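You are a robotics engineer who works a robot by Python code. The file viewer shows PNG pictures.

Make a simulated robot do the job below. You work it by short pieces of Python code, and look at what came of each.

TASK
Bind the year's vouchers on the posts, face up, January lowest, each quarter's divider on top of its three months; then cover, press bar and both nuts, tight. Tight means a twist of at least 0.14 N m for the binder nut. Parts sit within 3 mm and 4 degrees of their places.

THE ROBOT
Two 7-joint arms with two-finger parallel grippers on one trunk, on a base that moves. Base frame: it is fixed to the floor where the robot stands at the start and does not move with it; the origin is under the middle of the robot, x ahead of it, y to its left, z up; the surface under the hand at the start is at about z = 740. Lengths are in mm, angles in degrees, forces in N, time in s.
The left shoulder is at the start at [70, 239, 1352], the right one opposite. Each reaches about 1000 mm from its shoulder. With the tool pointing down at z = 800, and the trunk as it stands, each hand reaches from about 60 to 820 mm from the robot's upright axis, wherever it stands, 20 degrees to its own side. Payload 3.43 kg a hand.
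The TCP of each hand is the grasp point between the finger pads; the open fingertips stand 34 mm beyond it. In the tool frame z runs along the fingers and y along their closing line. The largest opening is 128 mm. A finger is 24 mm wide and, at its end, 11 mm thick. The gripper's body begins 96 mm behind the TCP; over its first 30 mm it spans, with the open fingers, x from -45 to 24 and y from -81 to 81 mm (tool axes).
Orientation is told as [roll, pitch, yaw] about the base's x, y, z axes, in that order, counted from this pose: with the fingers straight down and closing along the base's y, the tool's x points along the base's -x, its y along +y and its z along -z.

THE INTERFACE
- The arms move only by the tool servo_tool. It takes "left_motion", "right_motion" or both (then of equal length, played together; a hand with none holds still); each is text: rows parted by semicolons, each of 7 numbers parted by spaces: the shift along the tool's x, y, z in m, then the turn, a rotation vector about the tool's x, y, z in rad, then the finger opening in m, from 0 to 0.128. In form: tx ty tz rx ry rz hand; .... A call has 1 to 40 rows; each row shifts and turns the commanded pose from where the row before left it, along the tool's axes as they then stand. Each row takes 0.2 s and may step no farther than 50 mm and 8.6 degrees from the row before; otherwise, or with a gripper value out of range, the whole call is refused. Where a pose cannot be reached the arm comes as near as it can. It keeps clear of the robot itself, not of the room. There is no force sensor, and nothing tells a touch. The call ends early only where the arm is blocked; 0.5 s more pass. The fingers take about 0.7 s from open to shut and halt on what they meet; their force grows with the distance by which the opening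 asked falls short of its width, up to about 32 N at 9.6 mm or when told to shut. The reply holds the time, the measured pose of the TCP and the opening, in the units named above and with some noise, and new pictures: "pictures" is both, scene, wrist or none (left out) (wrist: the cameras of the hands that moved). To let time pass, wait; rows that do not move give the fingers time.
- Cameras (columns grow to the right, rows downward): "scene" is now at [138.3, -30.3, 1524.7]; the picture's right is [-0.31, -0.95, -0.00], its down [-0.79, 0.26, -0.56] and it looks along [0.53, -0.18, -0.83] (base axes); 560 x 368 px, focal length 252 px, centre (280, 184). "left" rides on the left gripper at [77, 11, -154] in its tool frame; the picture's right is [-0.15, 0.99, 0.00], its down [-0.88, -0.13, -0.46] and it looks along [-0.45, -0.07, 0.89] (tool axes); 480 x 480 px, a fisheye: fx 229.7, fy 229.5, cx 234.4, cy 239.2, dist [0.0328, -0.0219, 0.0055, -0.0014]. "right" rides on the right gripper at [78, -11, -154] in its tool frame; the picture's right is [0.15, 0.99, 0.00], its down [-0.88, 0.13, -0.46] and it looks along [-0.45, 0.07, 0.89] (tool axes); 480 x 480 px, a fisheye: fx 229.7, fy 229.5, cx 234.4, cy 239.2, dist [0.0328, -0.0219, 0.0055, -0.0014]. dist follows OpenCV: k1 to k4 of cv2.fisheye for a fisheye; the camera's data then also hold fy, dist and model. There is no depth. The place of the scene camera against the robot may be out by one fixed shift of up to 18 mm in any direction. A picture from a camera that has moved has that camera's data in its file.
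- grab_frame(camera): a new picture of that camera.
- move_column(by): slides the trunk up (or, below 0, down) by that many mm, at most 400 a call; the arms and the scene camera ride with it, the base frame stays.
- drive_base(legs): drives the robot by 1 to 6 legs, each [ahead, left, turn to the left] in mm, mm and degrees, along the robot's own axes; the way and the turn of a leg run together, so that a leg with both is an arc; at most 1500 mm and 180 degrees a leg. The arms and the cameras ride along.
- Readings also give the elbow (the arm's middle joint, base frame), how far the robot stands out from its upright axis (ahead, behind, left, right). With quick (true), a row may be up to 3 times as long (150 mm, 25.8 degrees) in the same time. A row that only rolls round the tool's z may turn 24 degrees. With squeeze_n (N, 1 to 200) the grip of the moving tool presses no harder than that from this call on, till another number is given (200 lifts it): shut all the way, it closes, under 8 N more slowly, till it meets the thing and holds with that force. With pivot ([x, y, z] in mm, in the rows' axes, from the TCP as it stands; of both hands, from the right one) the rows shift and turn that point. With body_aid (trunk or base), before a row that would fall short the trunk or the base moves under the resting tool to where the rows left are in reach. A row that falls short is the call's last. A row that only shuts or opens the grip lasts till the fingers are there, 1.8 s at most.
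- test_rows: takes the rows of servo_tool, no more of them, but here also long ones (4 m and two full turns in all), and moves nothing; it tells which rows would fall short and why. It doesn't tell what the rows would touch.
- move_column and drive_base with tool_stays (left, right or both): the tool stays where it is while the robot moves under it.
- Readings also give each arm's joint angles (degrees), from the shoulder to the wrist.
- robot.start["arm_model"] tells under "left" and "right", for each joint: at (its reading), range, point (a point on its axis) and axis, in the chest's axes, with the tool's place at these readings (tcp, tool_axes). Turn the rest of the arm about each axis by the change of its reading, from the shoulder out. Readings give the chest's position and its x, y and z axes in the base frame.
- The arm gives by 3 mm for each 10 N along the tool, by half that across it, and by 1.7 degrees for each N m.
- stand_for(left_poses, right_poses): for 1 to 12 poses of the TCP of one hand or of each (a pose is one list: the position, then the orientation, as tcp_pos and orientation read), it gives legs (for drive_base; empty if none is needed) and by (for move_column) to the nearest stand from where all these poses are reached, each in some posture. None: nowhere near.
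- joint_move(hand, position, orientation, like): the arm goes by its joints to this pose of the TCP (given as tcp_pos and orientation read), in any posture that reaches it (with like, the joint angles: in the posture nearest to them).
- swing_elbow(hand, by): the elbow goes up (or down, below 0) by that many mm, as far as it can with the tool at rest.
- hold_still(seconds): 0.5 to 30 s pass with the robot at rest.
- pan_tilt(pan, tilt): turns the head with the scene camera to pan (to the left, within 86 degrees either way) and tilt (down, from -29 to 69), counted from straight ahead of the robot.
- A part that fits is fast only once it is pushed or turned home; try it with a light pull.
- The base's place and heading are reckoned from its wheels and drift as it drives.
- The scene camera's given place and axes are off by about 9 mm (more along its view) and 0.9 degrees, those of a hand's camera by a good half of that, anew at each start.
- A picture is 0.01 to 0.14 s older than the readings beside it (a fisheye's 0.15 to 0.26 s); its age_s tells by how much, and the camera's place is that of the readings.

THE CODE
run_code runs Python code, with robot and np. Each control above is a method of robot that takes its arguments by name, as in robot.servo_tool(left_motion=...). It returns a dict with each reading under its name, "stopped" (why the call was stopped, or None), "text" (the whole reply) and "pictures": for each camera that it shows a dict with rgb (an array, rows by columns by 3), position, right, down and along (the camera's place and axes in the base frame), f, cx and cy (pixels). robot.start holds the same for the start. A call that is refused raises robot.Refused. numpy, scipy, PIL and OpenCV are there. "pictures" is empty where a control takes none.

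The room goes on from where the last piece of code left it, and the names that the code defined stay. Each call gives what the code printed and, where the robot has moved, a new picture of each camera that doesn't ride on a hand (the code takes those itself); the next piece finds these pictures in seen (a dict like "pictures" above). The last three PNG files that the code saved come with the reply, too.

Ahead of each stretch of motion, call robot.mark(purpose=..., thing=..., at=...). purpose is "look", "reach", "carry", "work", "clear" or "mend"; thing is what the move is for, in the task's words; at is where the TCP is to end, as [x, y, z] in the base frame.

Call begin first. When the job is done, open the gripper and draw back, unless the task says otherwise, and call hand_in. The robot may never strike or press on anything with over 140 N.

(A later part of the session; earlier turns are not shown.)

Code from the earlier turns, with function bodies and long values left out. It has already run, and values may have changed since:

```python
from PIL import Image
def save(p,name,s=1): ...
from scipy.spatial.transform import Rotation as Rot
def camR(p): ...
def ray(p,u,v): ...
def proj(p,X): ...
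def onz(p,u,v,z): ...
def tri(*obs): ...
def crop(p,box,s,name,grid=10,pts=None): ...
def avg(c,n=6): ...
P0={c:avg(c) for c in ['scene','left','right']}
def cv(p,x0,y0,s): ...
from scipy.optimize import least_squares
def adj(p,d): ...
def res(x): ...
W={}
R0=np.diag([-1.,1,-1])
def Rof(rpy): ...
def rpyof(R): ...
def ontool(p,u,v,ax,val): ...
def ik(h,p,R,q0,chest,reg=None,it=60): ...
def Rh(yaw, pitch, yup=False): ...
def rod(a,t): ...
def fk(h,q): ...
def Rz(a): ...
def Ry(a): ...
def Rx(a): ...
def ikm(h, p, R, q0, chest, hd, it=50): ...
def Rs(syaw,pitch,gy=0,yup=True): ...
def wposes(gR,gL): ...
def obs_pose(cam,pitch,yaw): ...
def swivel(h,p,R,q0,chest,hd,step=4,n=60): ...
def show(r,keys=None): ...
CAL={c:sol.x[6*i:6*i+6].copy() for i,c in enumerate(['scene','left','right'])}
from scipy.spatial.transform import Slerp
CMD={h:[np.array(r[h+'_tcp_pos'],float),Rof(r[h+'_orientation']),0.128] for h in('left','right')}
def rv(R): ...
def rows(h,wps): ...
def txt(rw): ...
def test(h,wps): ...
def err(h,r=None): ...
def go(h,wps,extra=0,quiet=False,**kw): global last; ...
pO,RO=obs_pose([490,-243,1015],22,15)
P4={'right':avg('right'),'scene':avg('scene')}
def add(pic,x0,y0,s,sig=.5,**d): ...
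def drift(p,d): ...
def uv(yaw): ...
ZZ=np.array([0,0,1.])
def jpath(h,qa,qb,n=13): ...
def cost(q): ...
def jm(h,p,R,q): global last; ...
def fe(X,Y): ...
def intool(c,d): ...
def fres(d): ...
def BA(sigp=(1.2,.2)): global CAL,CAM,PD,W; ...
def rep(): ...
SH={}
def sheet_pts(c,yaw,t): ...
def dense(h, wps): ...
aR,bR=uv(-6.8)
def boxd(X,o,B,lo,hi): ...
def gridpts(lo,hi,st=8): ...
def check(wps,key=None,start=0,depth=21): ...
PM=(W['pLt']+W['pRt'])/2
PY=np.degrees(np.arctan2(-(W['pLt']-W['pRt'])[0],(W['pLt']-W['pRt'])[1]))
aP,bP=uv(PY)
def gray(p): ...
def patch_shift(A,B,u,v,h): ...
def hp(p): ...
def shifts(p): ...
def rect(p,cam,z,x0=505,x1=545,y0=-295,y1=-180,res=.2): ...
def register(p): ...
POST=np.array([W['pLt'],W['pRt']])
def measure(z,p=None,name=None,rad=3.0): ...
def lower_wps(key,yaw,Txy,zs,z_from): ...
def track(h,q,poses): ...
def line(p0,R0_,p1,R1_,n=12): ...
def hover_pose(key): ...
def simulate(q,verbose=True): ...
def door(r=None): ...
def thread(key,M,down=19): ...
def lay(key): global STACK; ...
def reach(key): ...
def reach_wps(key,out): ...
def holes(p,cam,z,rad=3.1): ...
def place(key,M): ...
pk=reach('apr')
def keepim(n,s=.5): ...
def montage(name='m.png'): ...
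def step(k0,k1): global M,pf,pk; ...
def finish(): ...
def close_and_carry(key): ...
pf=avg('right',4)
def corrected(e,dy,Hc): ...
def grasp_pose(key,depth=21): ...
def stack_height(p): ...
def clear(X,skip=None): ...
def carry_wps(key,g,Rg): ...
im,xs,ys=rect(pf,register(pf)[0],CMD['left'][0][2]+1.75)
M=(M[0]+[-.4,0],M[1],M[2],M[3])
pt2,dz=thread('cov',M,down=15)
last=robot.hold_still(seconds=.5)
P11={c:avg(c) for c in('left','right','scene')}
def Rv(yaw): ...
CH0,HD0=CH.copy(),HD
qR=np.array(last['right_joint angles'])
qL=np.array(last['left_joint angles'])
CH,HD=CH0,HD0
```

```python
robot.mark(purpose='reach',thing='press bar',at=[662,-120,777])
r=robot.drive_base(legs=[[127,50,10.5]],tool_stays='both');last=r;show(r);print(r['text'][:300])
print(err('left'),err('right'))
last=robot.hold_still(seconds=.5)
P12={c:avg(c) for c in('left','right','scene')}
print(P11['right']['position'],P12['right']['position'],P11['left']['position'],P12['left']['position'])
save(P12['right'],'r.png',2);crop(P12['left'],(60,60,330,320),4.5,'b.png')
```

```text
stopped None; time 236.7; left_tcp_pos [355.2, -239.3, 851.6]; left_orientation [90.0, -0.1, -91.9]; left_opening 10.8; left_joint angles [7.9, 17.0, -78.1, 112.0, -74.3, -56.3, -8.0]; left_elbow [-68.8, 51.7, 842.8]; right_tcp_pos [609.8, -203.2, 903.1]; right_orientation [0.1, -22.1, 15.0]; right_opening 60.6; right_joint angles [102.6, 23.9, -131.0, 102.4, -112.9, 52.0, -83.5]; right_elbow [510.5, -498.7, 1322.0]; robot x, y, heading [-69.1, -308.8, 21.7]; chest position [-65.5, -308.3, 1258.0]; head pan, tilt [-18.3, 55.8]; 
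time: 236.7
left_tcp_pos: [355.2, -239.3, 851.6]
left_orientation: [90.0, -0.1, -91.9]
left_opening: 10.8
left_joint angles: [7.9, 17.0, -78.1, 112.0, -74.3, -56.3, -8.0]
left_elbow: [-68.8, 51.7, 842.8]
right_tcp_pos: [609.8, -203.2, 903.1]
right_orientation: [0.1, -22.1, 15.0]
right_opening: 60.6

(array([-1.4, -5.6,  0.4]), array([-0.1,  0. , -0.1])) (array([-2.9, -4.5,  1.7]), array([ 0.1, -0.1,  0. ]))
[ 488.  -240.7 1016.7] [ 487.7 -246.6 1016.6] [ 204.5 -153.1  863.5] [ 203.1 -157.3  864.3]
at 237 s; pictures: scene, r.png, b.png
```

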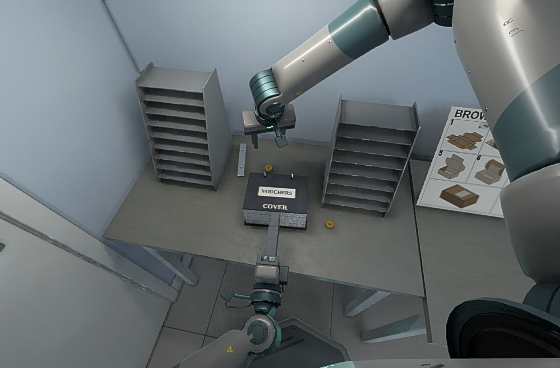

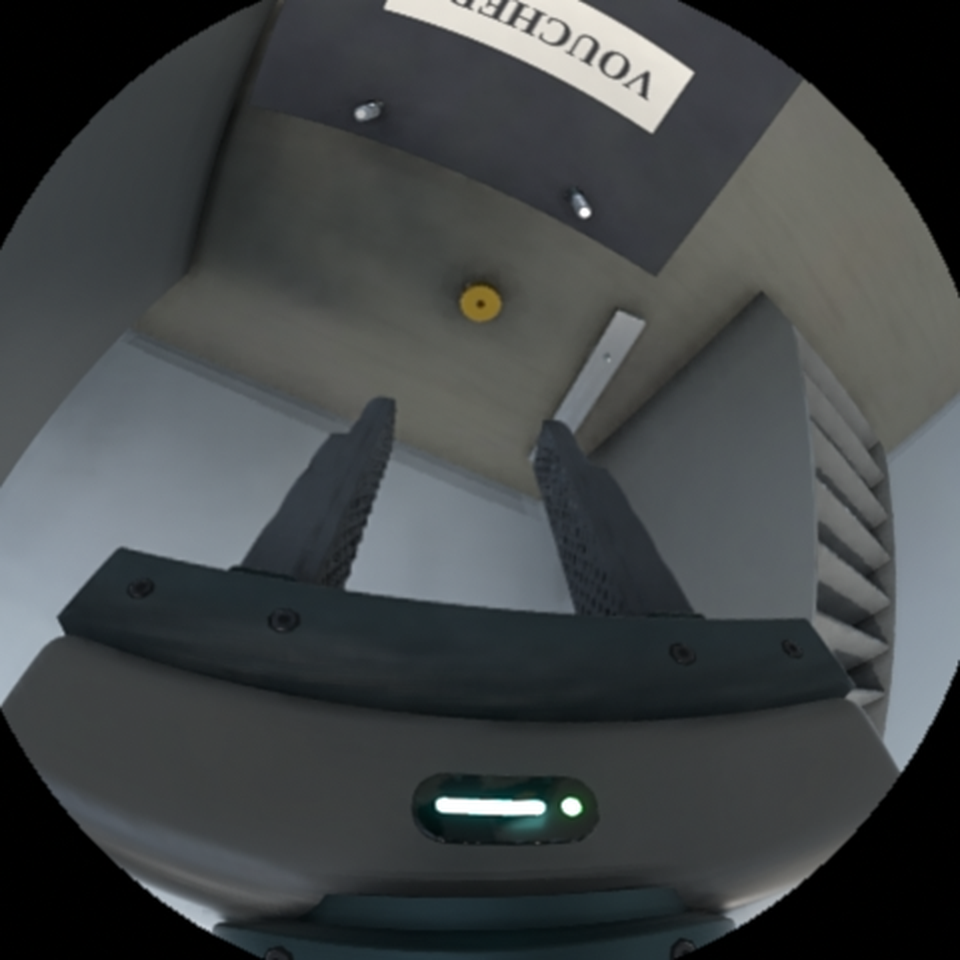

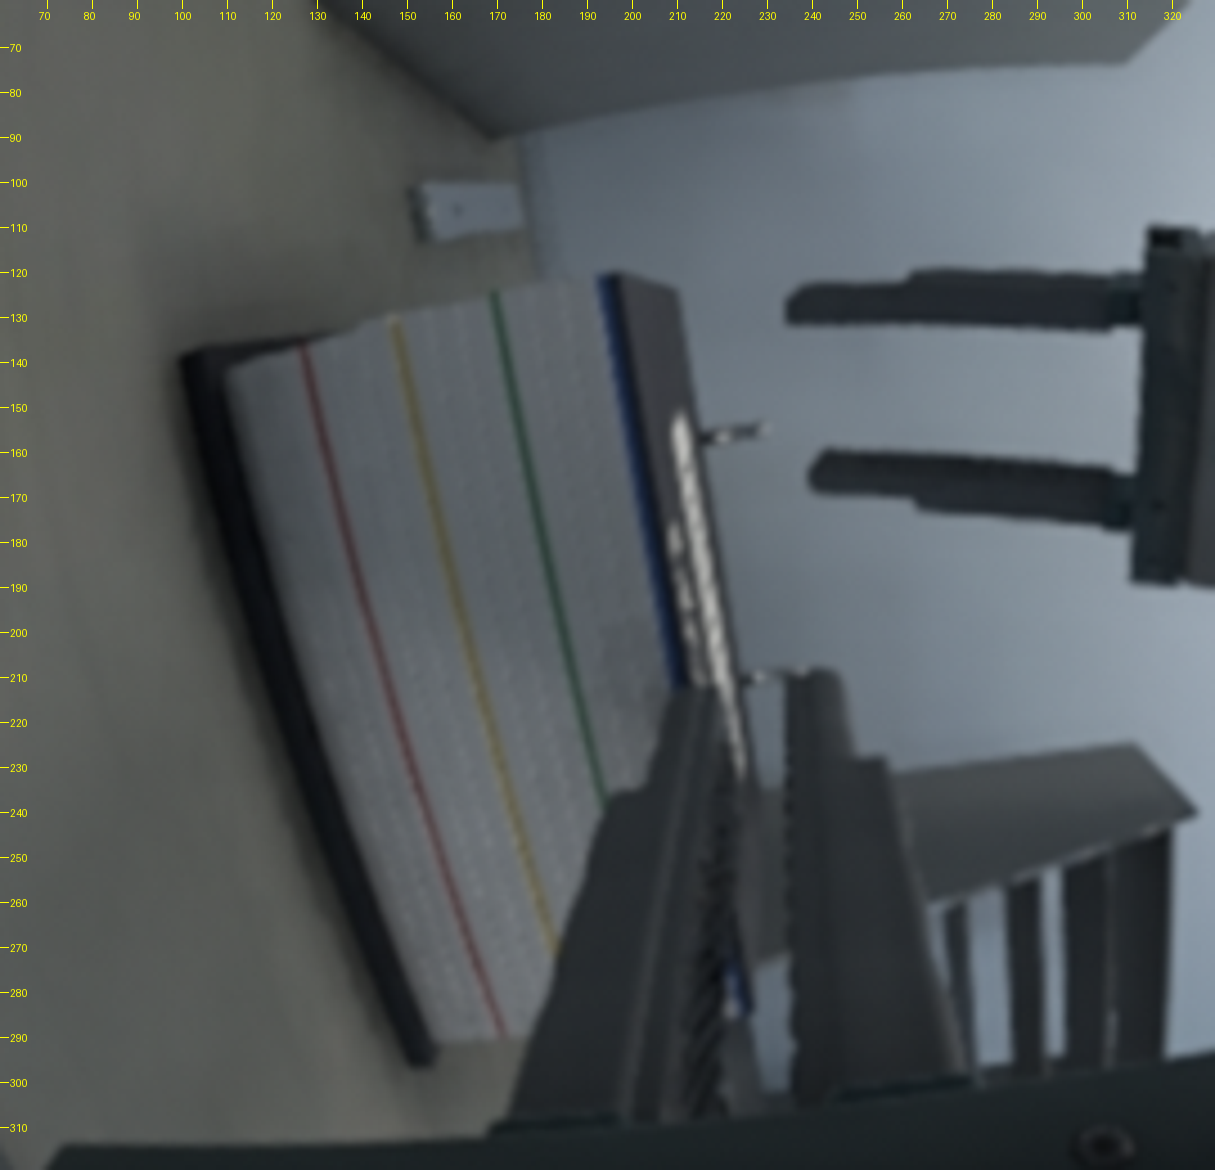

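```python
CH=np.array(last['chest position']);HD=21.7
for h in('left','right'):
    CMD[h][0]=(np.array(r[h+'_tcp_pos'])+np.array(last[h+'_tcp_pos']))/2
    print(h,CMD[h][0],err(h))
# right camera in the tool frame, from all readings so far
def camtool(p,r,h):
    R=Rof(r[h+'_orientation']);q=dict(p);q['position']=R.T@(p['position']-np.array(r[h+'_tcp_pos']))
    for k in('right','down','along'):q[k]=R.T@p[k]
    return q
for p,r_ in((P0['right'],robot.start),(P12['right'],last)):
    q=camtool(p,r_,'right');print(q['position'],np.round(camR(q).T,4).tolist())
CT=dict(q);CT['position']=np.array([77.7,-11.3,-154.]);Rn=Rot.from_matrix(np.array([[.145,.989,0],[-.881,.129,-.456],[-.451,.066,.890]]).T).as_matrix();CT['right'],CT['down'],CT['along']=Rn.T
def fpts(o):return np.array([[x,s*y,z] for s in(1,-1) for x,y,z in[(12,o/2,34),(-12,o/2,34),(12,o/2+11,34),(12,o/2,0),(-12,o/2,0),(12,o/2,-40),(-12,o/2,-40),(12,o/2,-80)]])
crop(P0['right'],(60,180,390,320),4.8,'a.png',pts=proj(CT,fpts(128.1)))
crop(P12['right'],(120,185,340,320),7,'b.png',pts=proj(CT,fpts(60.6)))
```

```text
left [ 355.4 -239.2  851.5] (array([ 0.1,  0.1, -0. ]), array([-0.1,  0. , -0.1]))
right [ 609.9 -203.1  903. ] (array([ 0.1,  0. , -0.2]), array([ 0.1, -0.1,  0. ]))
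[  76.9  -12.2 -152.9] [[0.1449, 0.9895, 0.0012], [-0.8814, 0.1297, -0.4542], [-0.4496, 0.0647, 0.8909]]
[  77.1  -10.1 -154.1] [[0.1482, 0.9889, 0.0], [-0.8818, 0.1321, -0.4528], [-0.448, 0.0672, 0.8916]]
at 237 s; pictures: a.png, b.png
```

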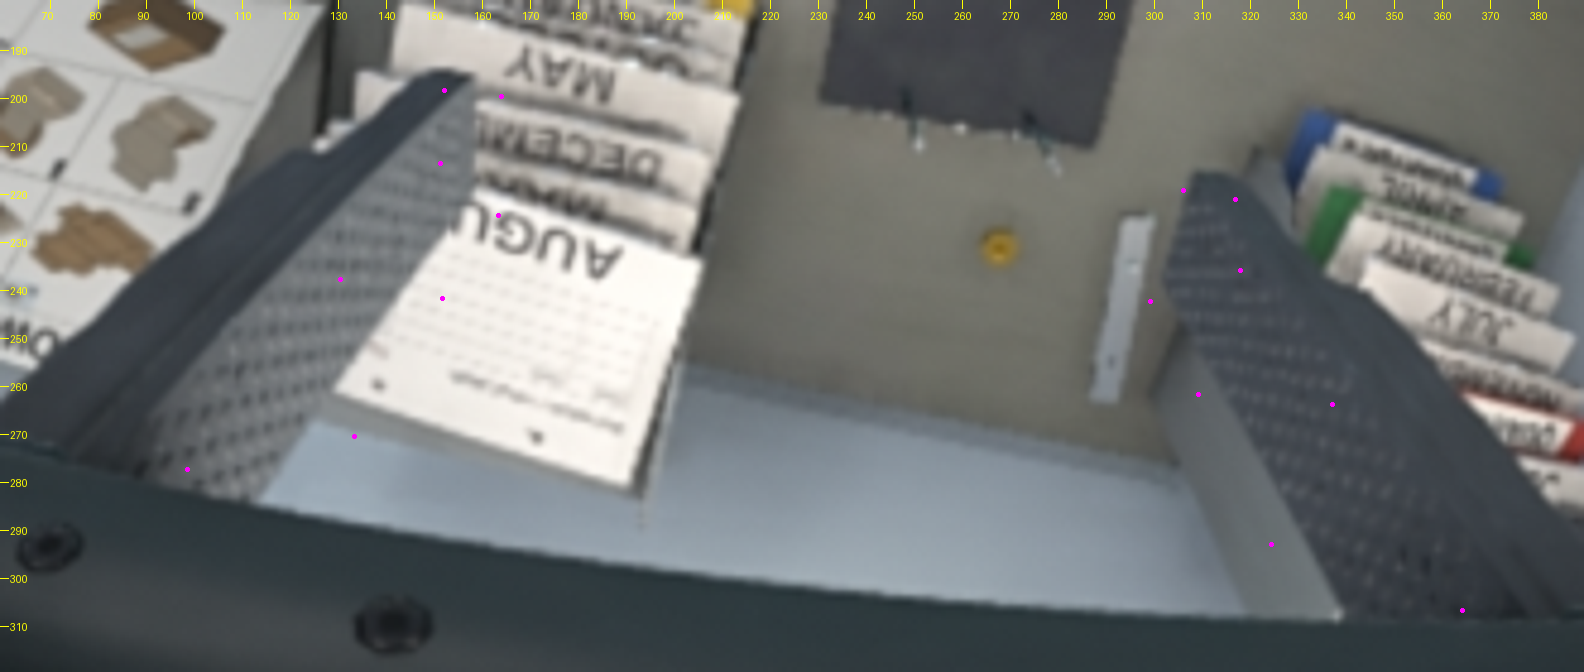

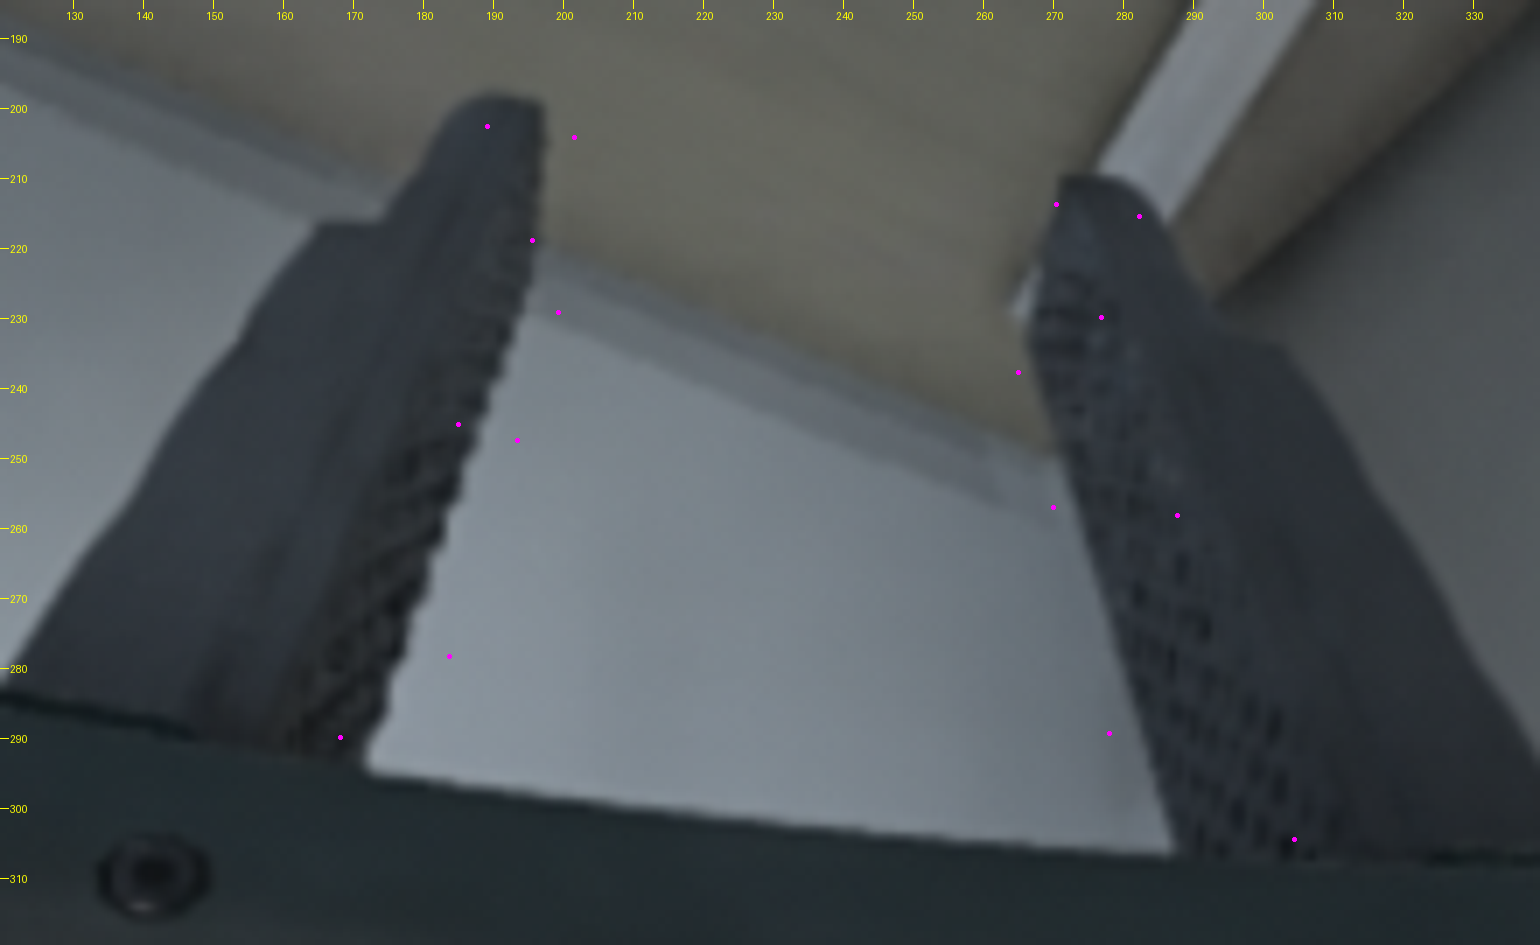

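```python
ca=lambda X,Y:np.array([X/4.8+59.5,Y/4.8+179.5]);cb=lambda X,Y:np.array([X/7+119.5,Y/7+184.5])
COR=[(128.1,-1,12,ca(472,75),.6),(128.1,1,12,ca(1192,172),.6),(128.1,-1,-12,ca(475,197),1.2),(128.1,1,-12,ca(1163,280),1.2),(60.6,-1,12,cb(544,103),.6),(60.6,1,12,cb(1061,175),.6),(60.6,-1,-12,cb(531,285),1.2),(60.6,1,-12,cb(1028,340),1.2)]
EDG=[(128.1,-1,ca(400,292)),(128.1,-1,ca(262,498)),(128.1,1,ca(1250,445)),(128.1,1,ca(1337,612)),(60.6,-1,cb(450,515)),(60.6,-1,cb(368,768)),(60.6,1,cb(1105,610)),(60.6,1,cb(1175,852))]
def fr(x):
    q=adj(CT,x[:6]);r=[]
    for o,s,xx,uvp,sg in COR:r+=list((proj(q,[xx*x[7],s*(o/2+x[6]),34])-uvp)/sg)
    zz=np.linspace(-100,40,141)
    for o,s,uvp in EDG:
        c=proj(q,np.c_[np.full(141,-12*x[7]),np.full(141,s*(o/2+x[6])),zz]);r.append((np.interp(-uvp[1],-c[:,1],c[:,0])-uvp[0])/.5)
    return np.r_[r,x[:3]/[4,4,6],(x[3:6]-CAL['right'][3:])/.25,x[6]/.7,(x[7]-1)/.06]
s_=least_squares(fr,np.r_[np.zeros(7),1]);print(np.round(s_.x,2).tolist(),s_.cost,np.round(s_.fun,1).tolist());print(np.round(CAL['right'],2).tolist())
CR=s_.x[:6];CTR=adj(CT,CR);print(CTR['position'])
def rcam(p=None,R=None):
    if p is None:p,R=CMD['right'][:2]
    q=dict(CTR);q['position']=p+R@CTR['position']
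    for k in('right','down','along'):q[k]=R@CTR[k]
    return q
# where the old world model stands now, as the right camera sees it
old_shifts=shifts(P12['right']);print(old_shifts)
crop(P12['right'],(170,40,400,250),6,'a.png',pts=proj(rcam(),[W[k] for k in('pLt','pRt','nA','barH1','barH2','barC1','barC2','rackL_front')]))
```

```text
[-0.99, 3.16, 8.23, 0.02, 0.67, 0.21, 0.98, 0.97] 5.985870032228986 [0.8, -0.3, 0.2, 0.0, -0.5, -0.4, -0.5, 0.7, 0.3, 0.3, 0.2, -0.0, -0.1, -0.4, -0.5, 0.6, 0.6, 0.2, 0.4, 1.0, -0.3, -0.4, -0.6, -0.9, -0.2, 0.8, 1.4, -0.6, 0.9, 0.3, 1.4, -0.6]
[-1.33, 4.64, 8.2, 0.16, 0.45, 0.14]
[  71.1  -11.3 -148.1]
{'nA': ([0.67, 1.04], 0.96), 'barC': ([0.19, 1.02], 0.99), 'barH1': ([0.11, 1.16], 0.98), 'rackL': ([-2.27, 2.75], 0.71)}
at 237 s; pictures: a.png
```

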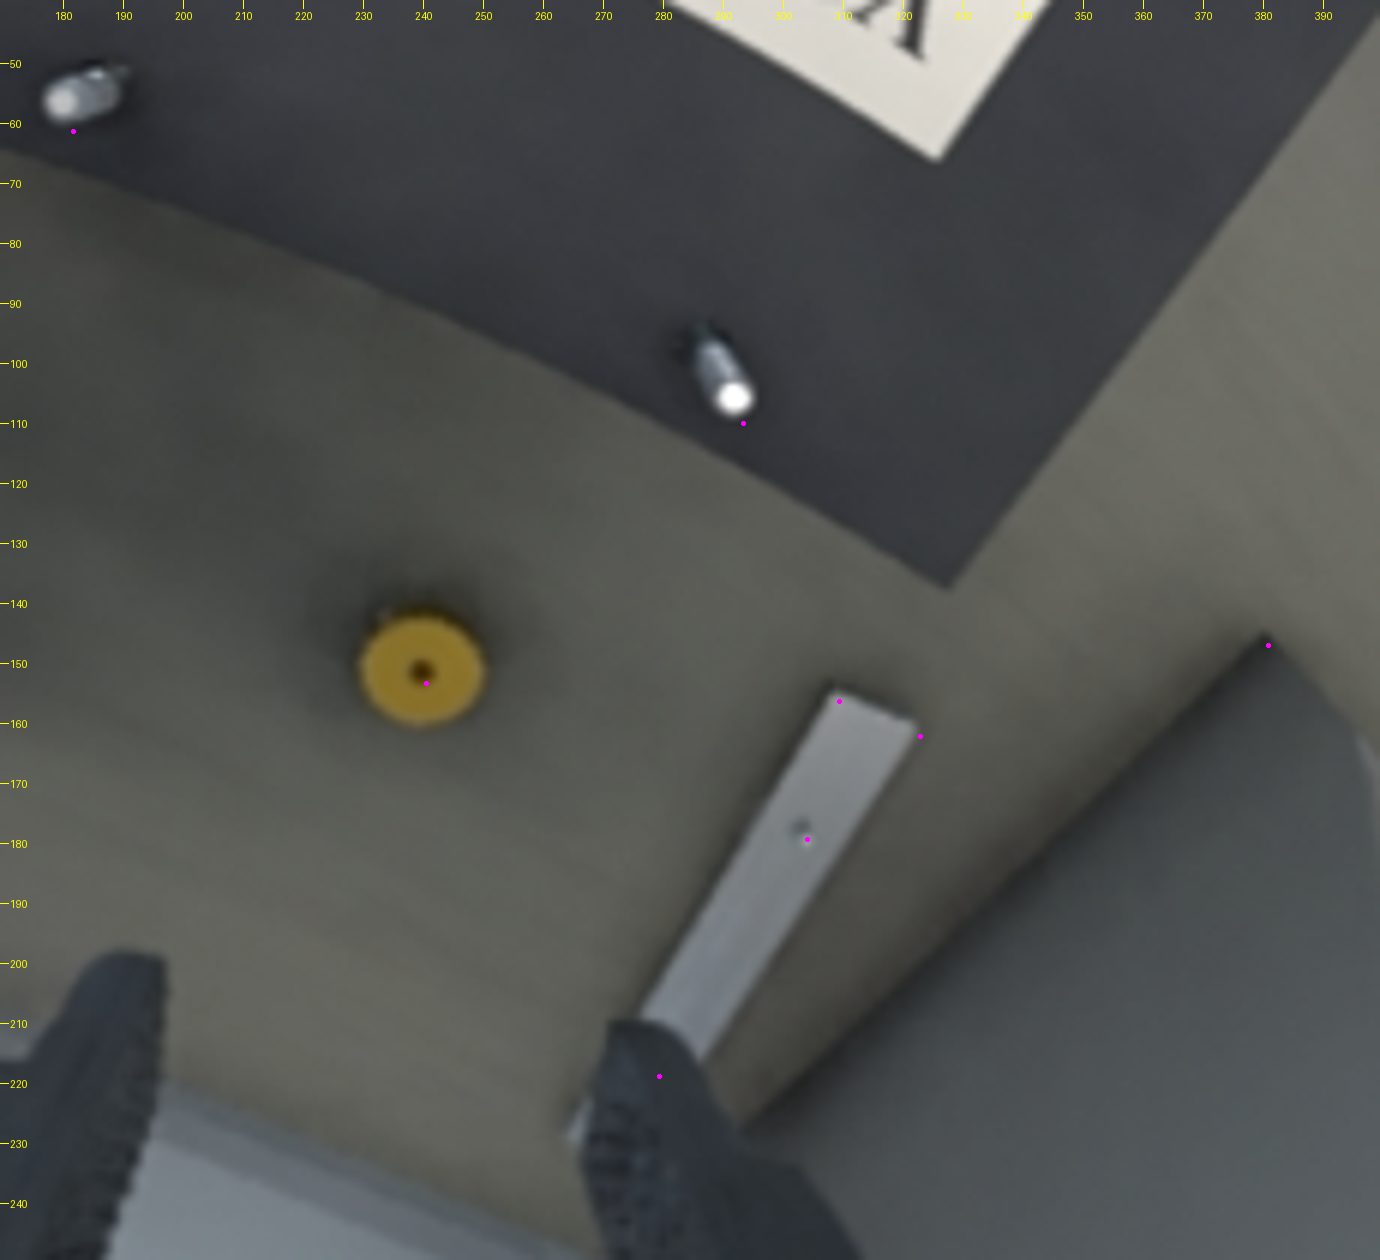

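```python
SHF=np.array([-2.2,-2.5,0]);V={k:W[k]+SHF for k in W}
barC=(V['barH1']+V['barH2'])/2;gB=barC-bR*26;RB=Rv(-6.8)
wp=[([628,-165,890],None,75,25),(np.r_[gB[:2],865],RB,91,25,20),(np.r_[gB[:2],812],RB,91,18)]
wp[0]=(wp[0][0],Slerp([0,1],Rot.from_matrix([CMD['right'][1],RB]))(.6).as_matrix())+wp[0][2:]
BODYR=np.r_[gridpts([-45,-66,-160],[24,66,-96],12),gridpts([50,-35,-190],[105,12,-140],15),gridpts([-50,-50,-300],[50,50,-160],20)]
def checkR(wps,extra=None):
    pos,Rr,oo=dense('right',wps);worst={}
    for i,(p,R,o) in enumerate(zip(pos,Rr,oo)):
        X=np.r_[BODYR,gridpts([-12,-o/2-17,-96],[12,o/2+17,-6],12),gridpts([-12,-o/2-11,-6],[12,o/2+11,34],10)]
        if extra is not None:X=np.r_[X,extra]
        X=X@R.T+p;d=clear(X-SHF);del d['obs']
        pl_,Rl=CMD['left'][:2];d['lefthand']=min(boxd(X,pl_,Rl,np.array([-45,-66,-280]),np.array([105,66,-96])),boxd(X,pl_,Rl,np.array([-12,-25,-96]),np.array([12,25,34])))
        for k,v in d.items():
            if v<worst.get(k,(1e9,))[0]:worst[k]=(round(float(v),1),i+1)
    print(len(pos),'rows; closest:',sorted(worst.items(),key=lambda kv:kv[1])[:6])
checkR(wp);test('right',wp+[(np.r_[gB[:2],777],)])
robot.mark(purpose='reach',thing='press bar',at=list(np.r_[gB[:2],777].round()))
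go('right',wp,extra=3)
P13={c:avg(c,4) for c in('left','right')}
crop(P13['right'],(130,90,400,320),5,'a.png',pts=proj(rcam(),[V[k] for k in('nA','barH1','barH2','barC1','barC2','rackL_front')]))
LC=lambda p:adj(p,CAL['left'])
pr_,Rr_=CMD['right'][:2]
crop(P13['left'],(130,60,260,190),9,'b.png',pts=proj(LC(P13['left']),np.r_[fpts(91)[[0,2,8,10]]@Rr_.T+pr_,[V['barH1'],V['barH2'],V['pLt']]]))
```

```text
8 rows; closest: [('wallL7-1', (7.0, 6)), ('wallL4-1', (7.0, 8)), ('wallL5-1', (7.0, 8)), ('wallL6-1', (7.0, 8)), ('wallL3-1', (8.8, 8)), ('shelfL7', (9.0, 6))]
9 rows: every row is in reach
right 11 rows t 239.5 stopped None pos [656.6, -121.9, 812.3] err [-0.   2.1  0.3] [-0.1 -0.3 -0. ] open 91.1 q [83.5, 9.2, -117.4, 53.4, -77.9, 63.4, -108.4] elb [492.7, -382.0, 1195.9]
at 240 s; pictures: scene, a.png, b.png
```

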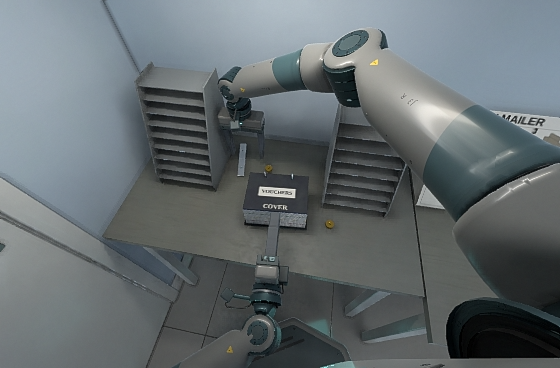

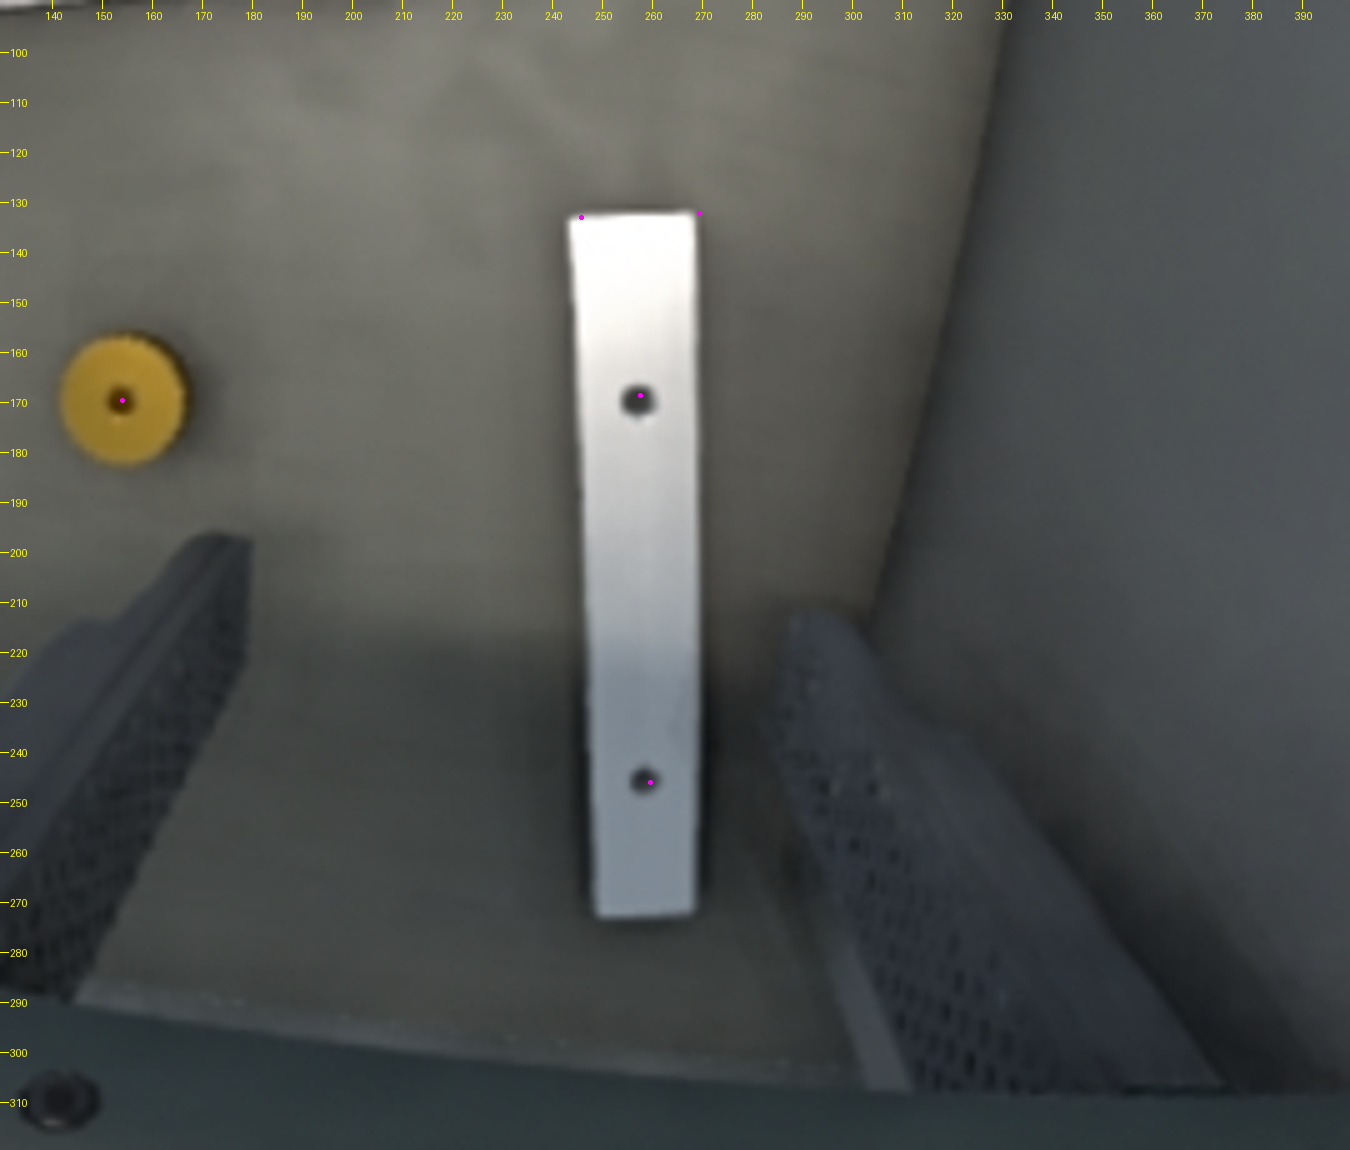

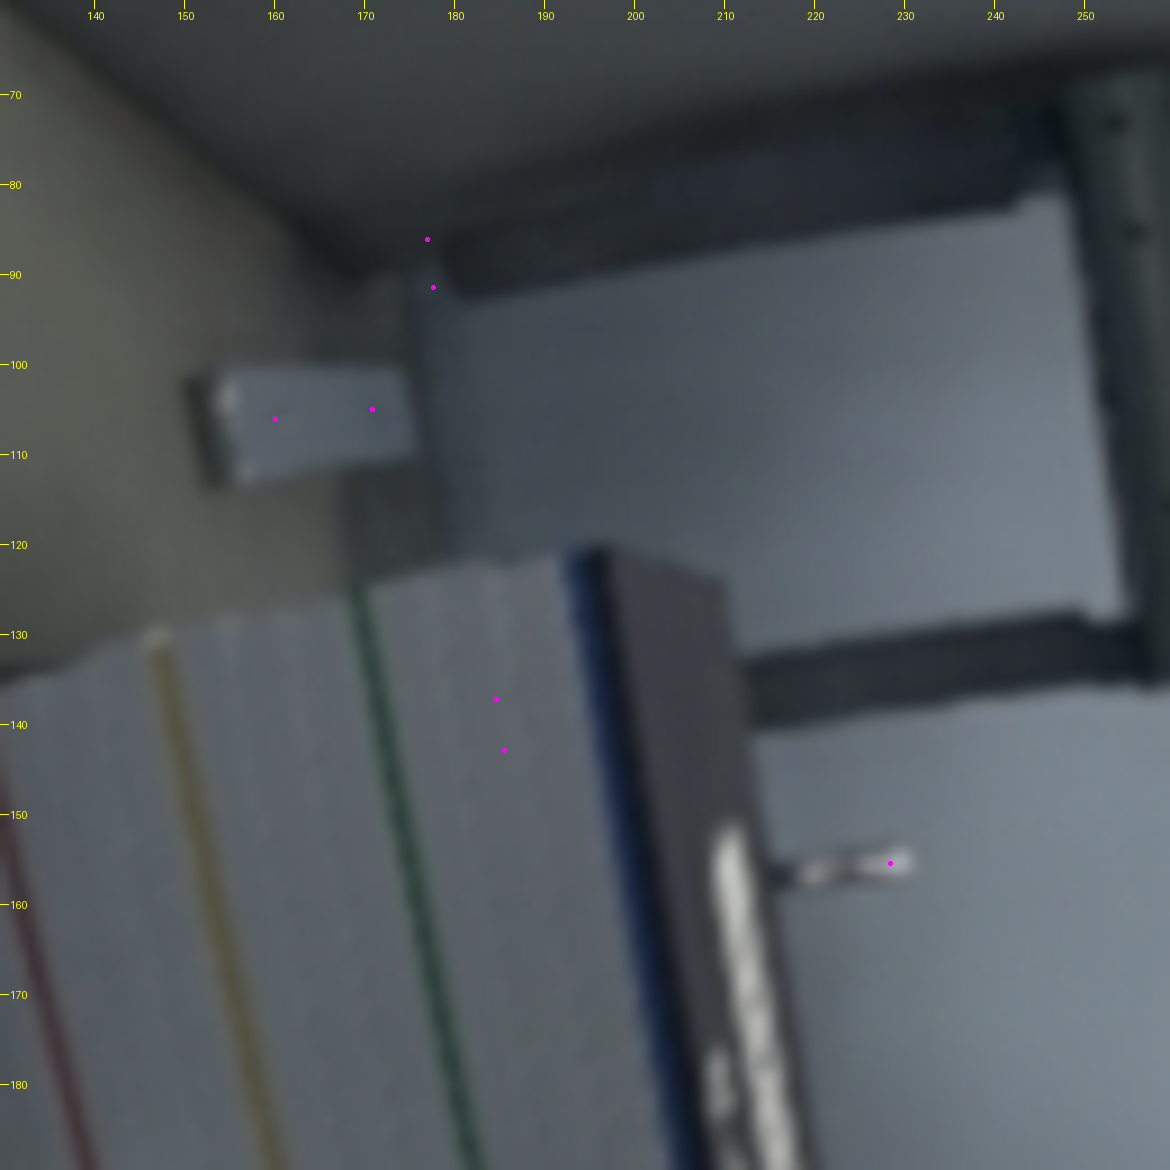

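```python
c13=rcam();px=lambda X,Y:(X/5+129.5,Y/5+89.5)
for z in(745,747,749,751):
    h1,h2=onz(c13,*px(638,401),z),onz(c13,*px(645,780),z);print(z,h1,h2,round(np.linalg.norm(h1-h2),2))
z=748
cs=[onz(c13,*px(*q),z) for q in[(569,216),(696,211),(696,913),(595,917)]];print(np.array(cs),np.linalg.norm(cs[0]-cs[1]),np.linalg.norm(cs[1]-cs[2]))
c12=rcam(np.array([609.9,-203.1,903.]),RO)
print('tri',tri((c13,*px(638,401)),(c12,801/6+169.5,828/6+39.5)),'nut',tri((c13,*px(121,400)),(c12,422/6+169.5,671/6+39.5)))
print('nut dia',np.linalg.norm(onz(c13,*px(122,335),752)-onz(c13,*px(122,465),752)),'hole',np.linalg.norm(onz(c13,*px(620,401),748)-onz(c13,*px(656,401),748)))
for q in[(1003,10),(940,290),(880,575)]:
    X=onz(c13,*px(*q),741);print('wall foot',X,round((X-CMD['right'][0])@bR,1))
```

```text
745 [ 621. -102.  745.] [701.7 -95.  745. ] 80.97
747 [ 620.7 -102.2  747. ] [700.6 -95.3 747. ] 80.22
749 [ 620.3 -102.4  749. ] [699.5 -95.6 749. ] 79.47
751 [ 620.  -102.6  751. ] [698.4 -95.9 751. ] 78.72
[[ 586.9 -116.4  748. ]
 [ 584.7  -93.7  748. ]
 [ 734.3  -80.9  748. ]
 [ 735.7 -104.   748. ]] 22.758201940038273 150.1933966666578
tri (array([ 620.4, -102.1,  747.4]), array([0.2, 0.2])) nut (array([ 619.5, -197.8,  753.7]), array([0.1, 0.1]))
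nut dia 24.9213698903049 hole 6.698044970235309
wall foot [537.9 -35.2 741. ] 74.2
wall foot [595.3 -43.6 741. ] 72.6
wall foot [654.8 -48.7 741. ] 74.6
at 240 s; pictures: none, as the robot has not moved
```

```python
p=CMD['right'][0].copy();p[2]=776.3
robot.mark(purpose='reach',thing='press bar',at=list(p.round()))
go('right',[(p+ZZ*6,None,91,16),(p,None,91,6)],quiet=True)
def grip(h,seq,**kw):
    global last
    r=robot.servo_tool(**{h+'_motion':txt([[0]*6+[o/1000] for o in seq])},**kw);last=r;CMD[h][2]=seq[-1]/1000
    print(h,'opening',r[h+'_opening'],'err',*err(h),'stopped',r['stopped']);return r
grip('right',[76,60,44,28,0,0])
P14={c:avg(c,4) for c in('left','right')}
crop(P14['right'],(130,90,400,320),5,'a.png')
crop(P14['left'],(130,60,260,190),7,'b.png')
```

```text
right opening 20.9 err [-0.3  1.6 -0.3] [-0.1  0.1  0. ] stopped None
at 243 s; pictures: scene, a.png, b.png
```

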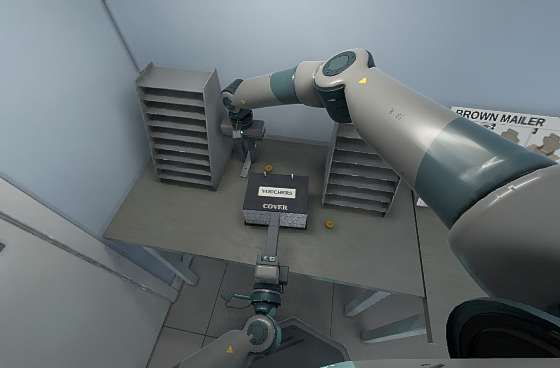

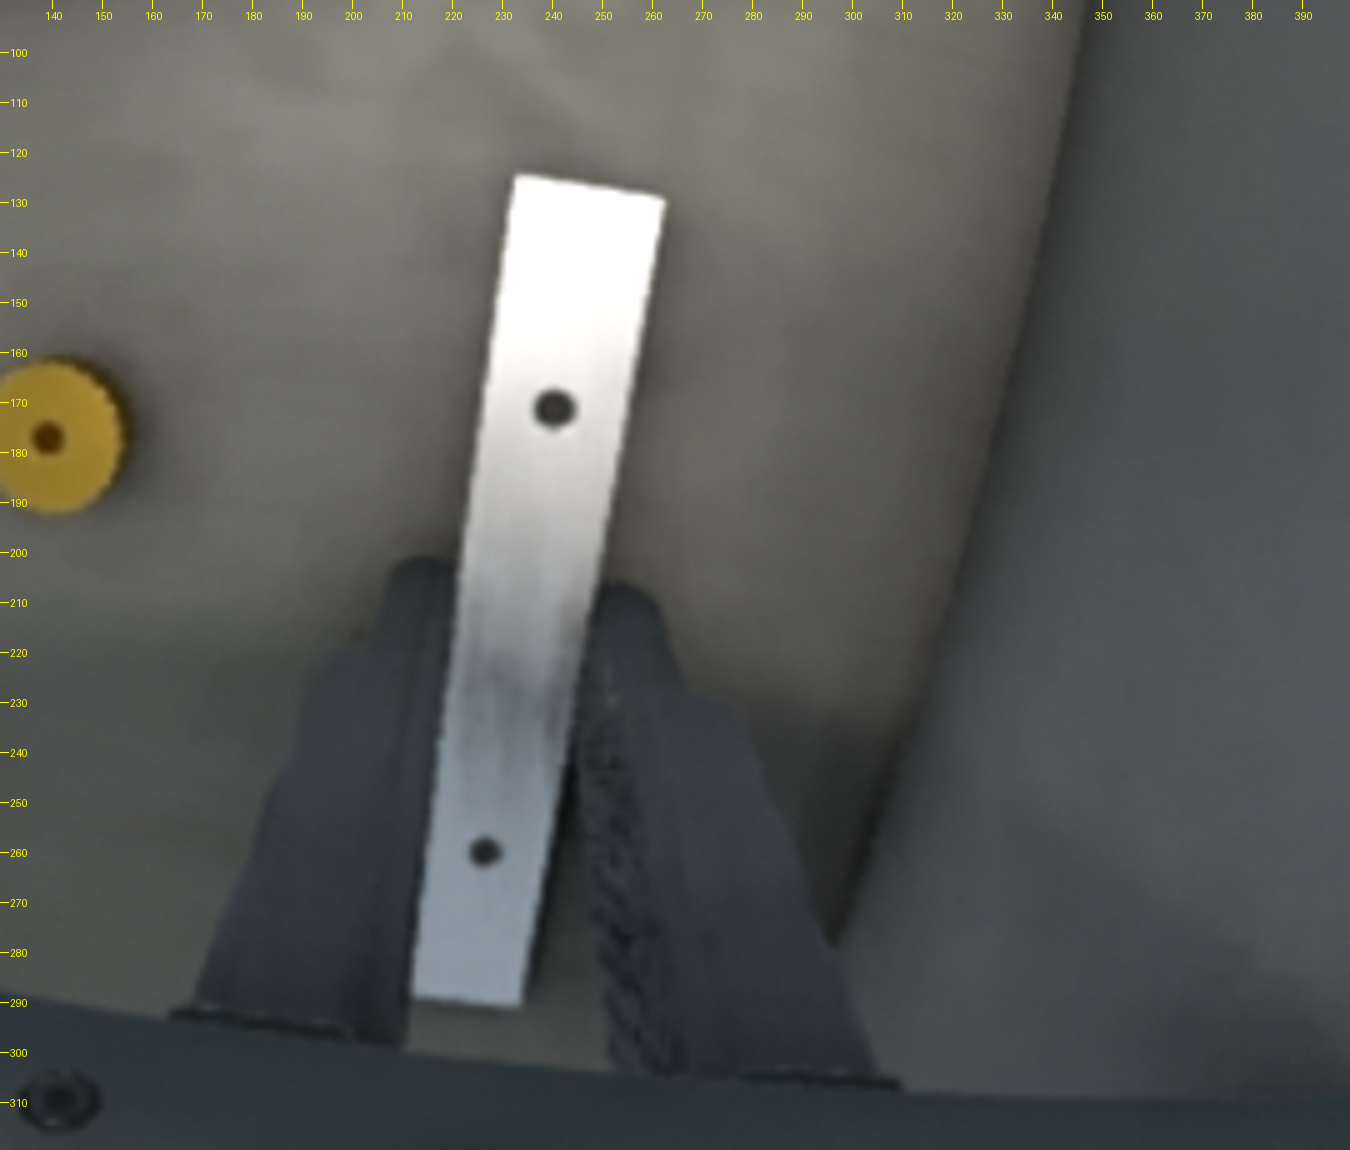

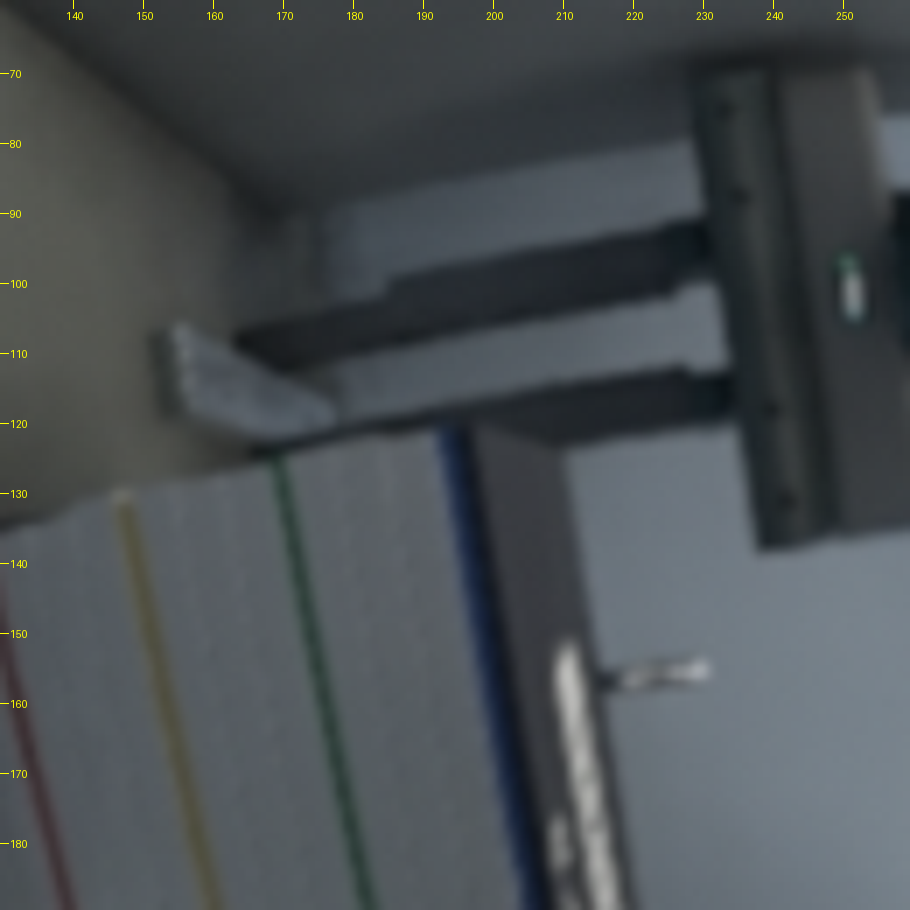

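```python
PM2=PM+SHF;RBp=Rv(PY-90);p=CMD['right'][0].copy()
stop=PM2+aP*52;stop[2]=899
wp=[(p+ZZ*12-bR*2,None,0,10),([640,-165,865],None,0,30,25),([610,-215,903],Rv(-45),0,30,25),(stop,RBp,0,25)]
BAR=gridpts([-75,-11,28],[75,11,35],8)
checkR(wp,BAR);test('right',wp)
robot.mark(purpose='carry',thing='press bar',at=list(np.r_[PM2[:2],872].round()))
go('right',wp,extra=3)
P15={c:avg(c,4) for c in('left','right')}
crop(P15['right'],(130,100,320,310),6.5,'a.png',pts=proj(rcam(),[V['pLt'],V['pRt']]))
crop(P15['left'],(190,110,300,250),8,'b.png')
```

```text
16 rows; closest: [('wallL3-1', (8.6, 1)), ('wallL4-1', (8.6, 1)), ('wallL5-1', (8.6, 1)), ('table', (9.9, 1)), ('shelfL4', (10.6, 1)), ('shelfL5', (11.5, 1))]
16 rows: every row is in reach
right 19 rows t 247.2 stopped None pos [574.2, -239.3, 899.0] err [1.  1.9 0. ] [ 0.2 -0.   0.2] open 20.9 q [99.7, 28.6, -124.6, 95.9, -83.9, 59.3, -3.9] elb [510.6, -529.2, 1307.4]
at 247 s; pictures: scene, a.png, b.png
```

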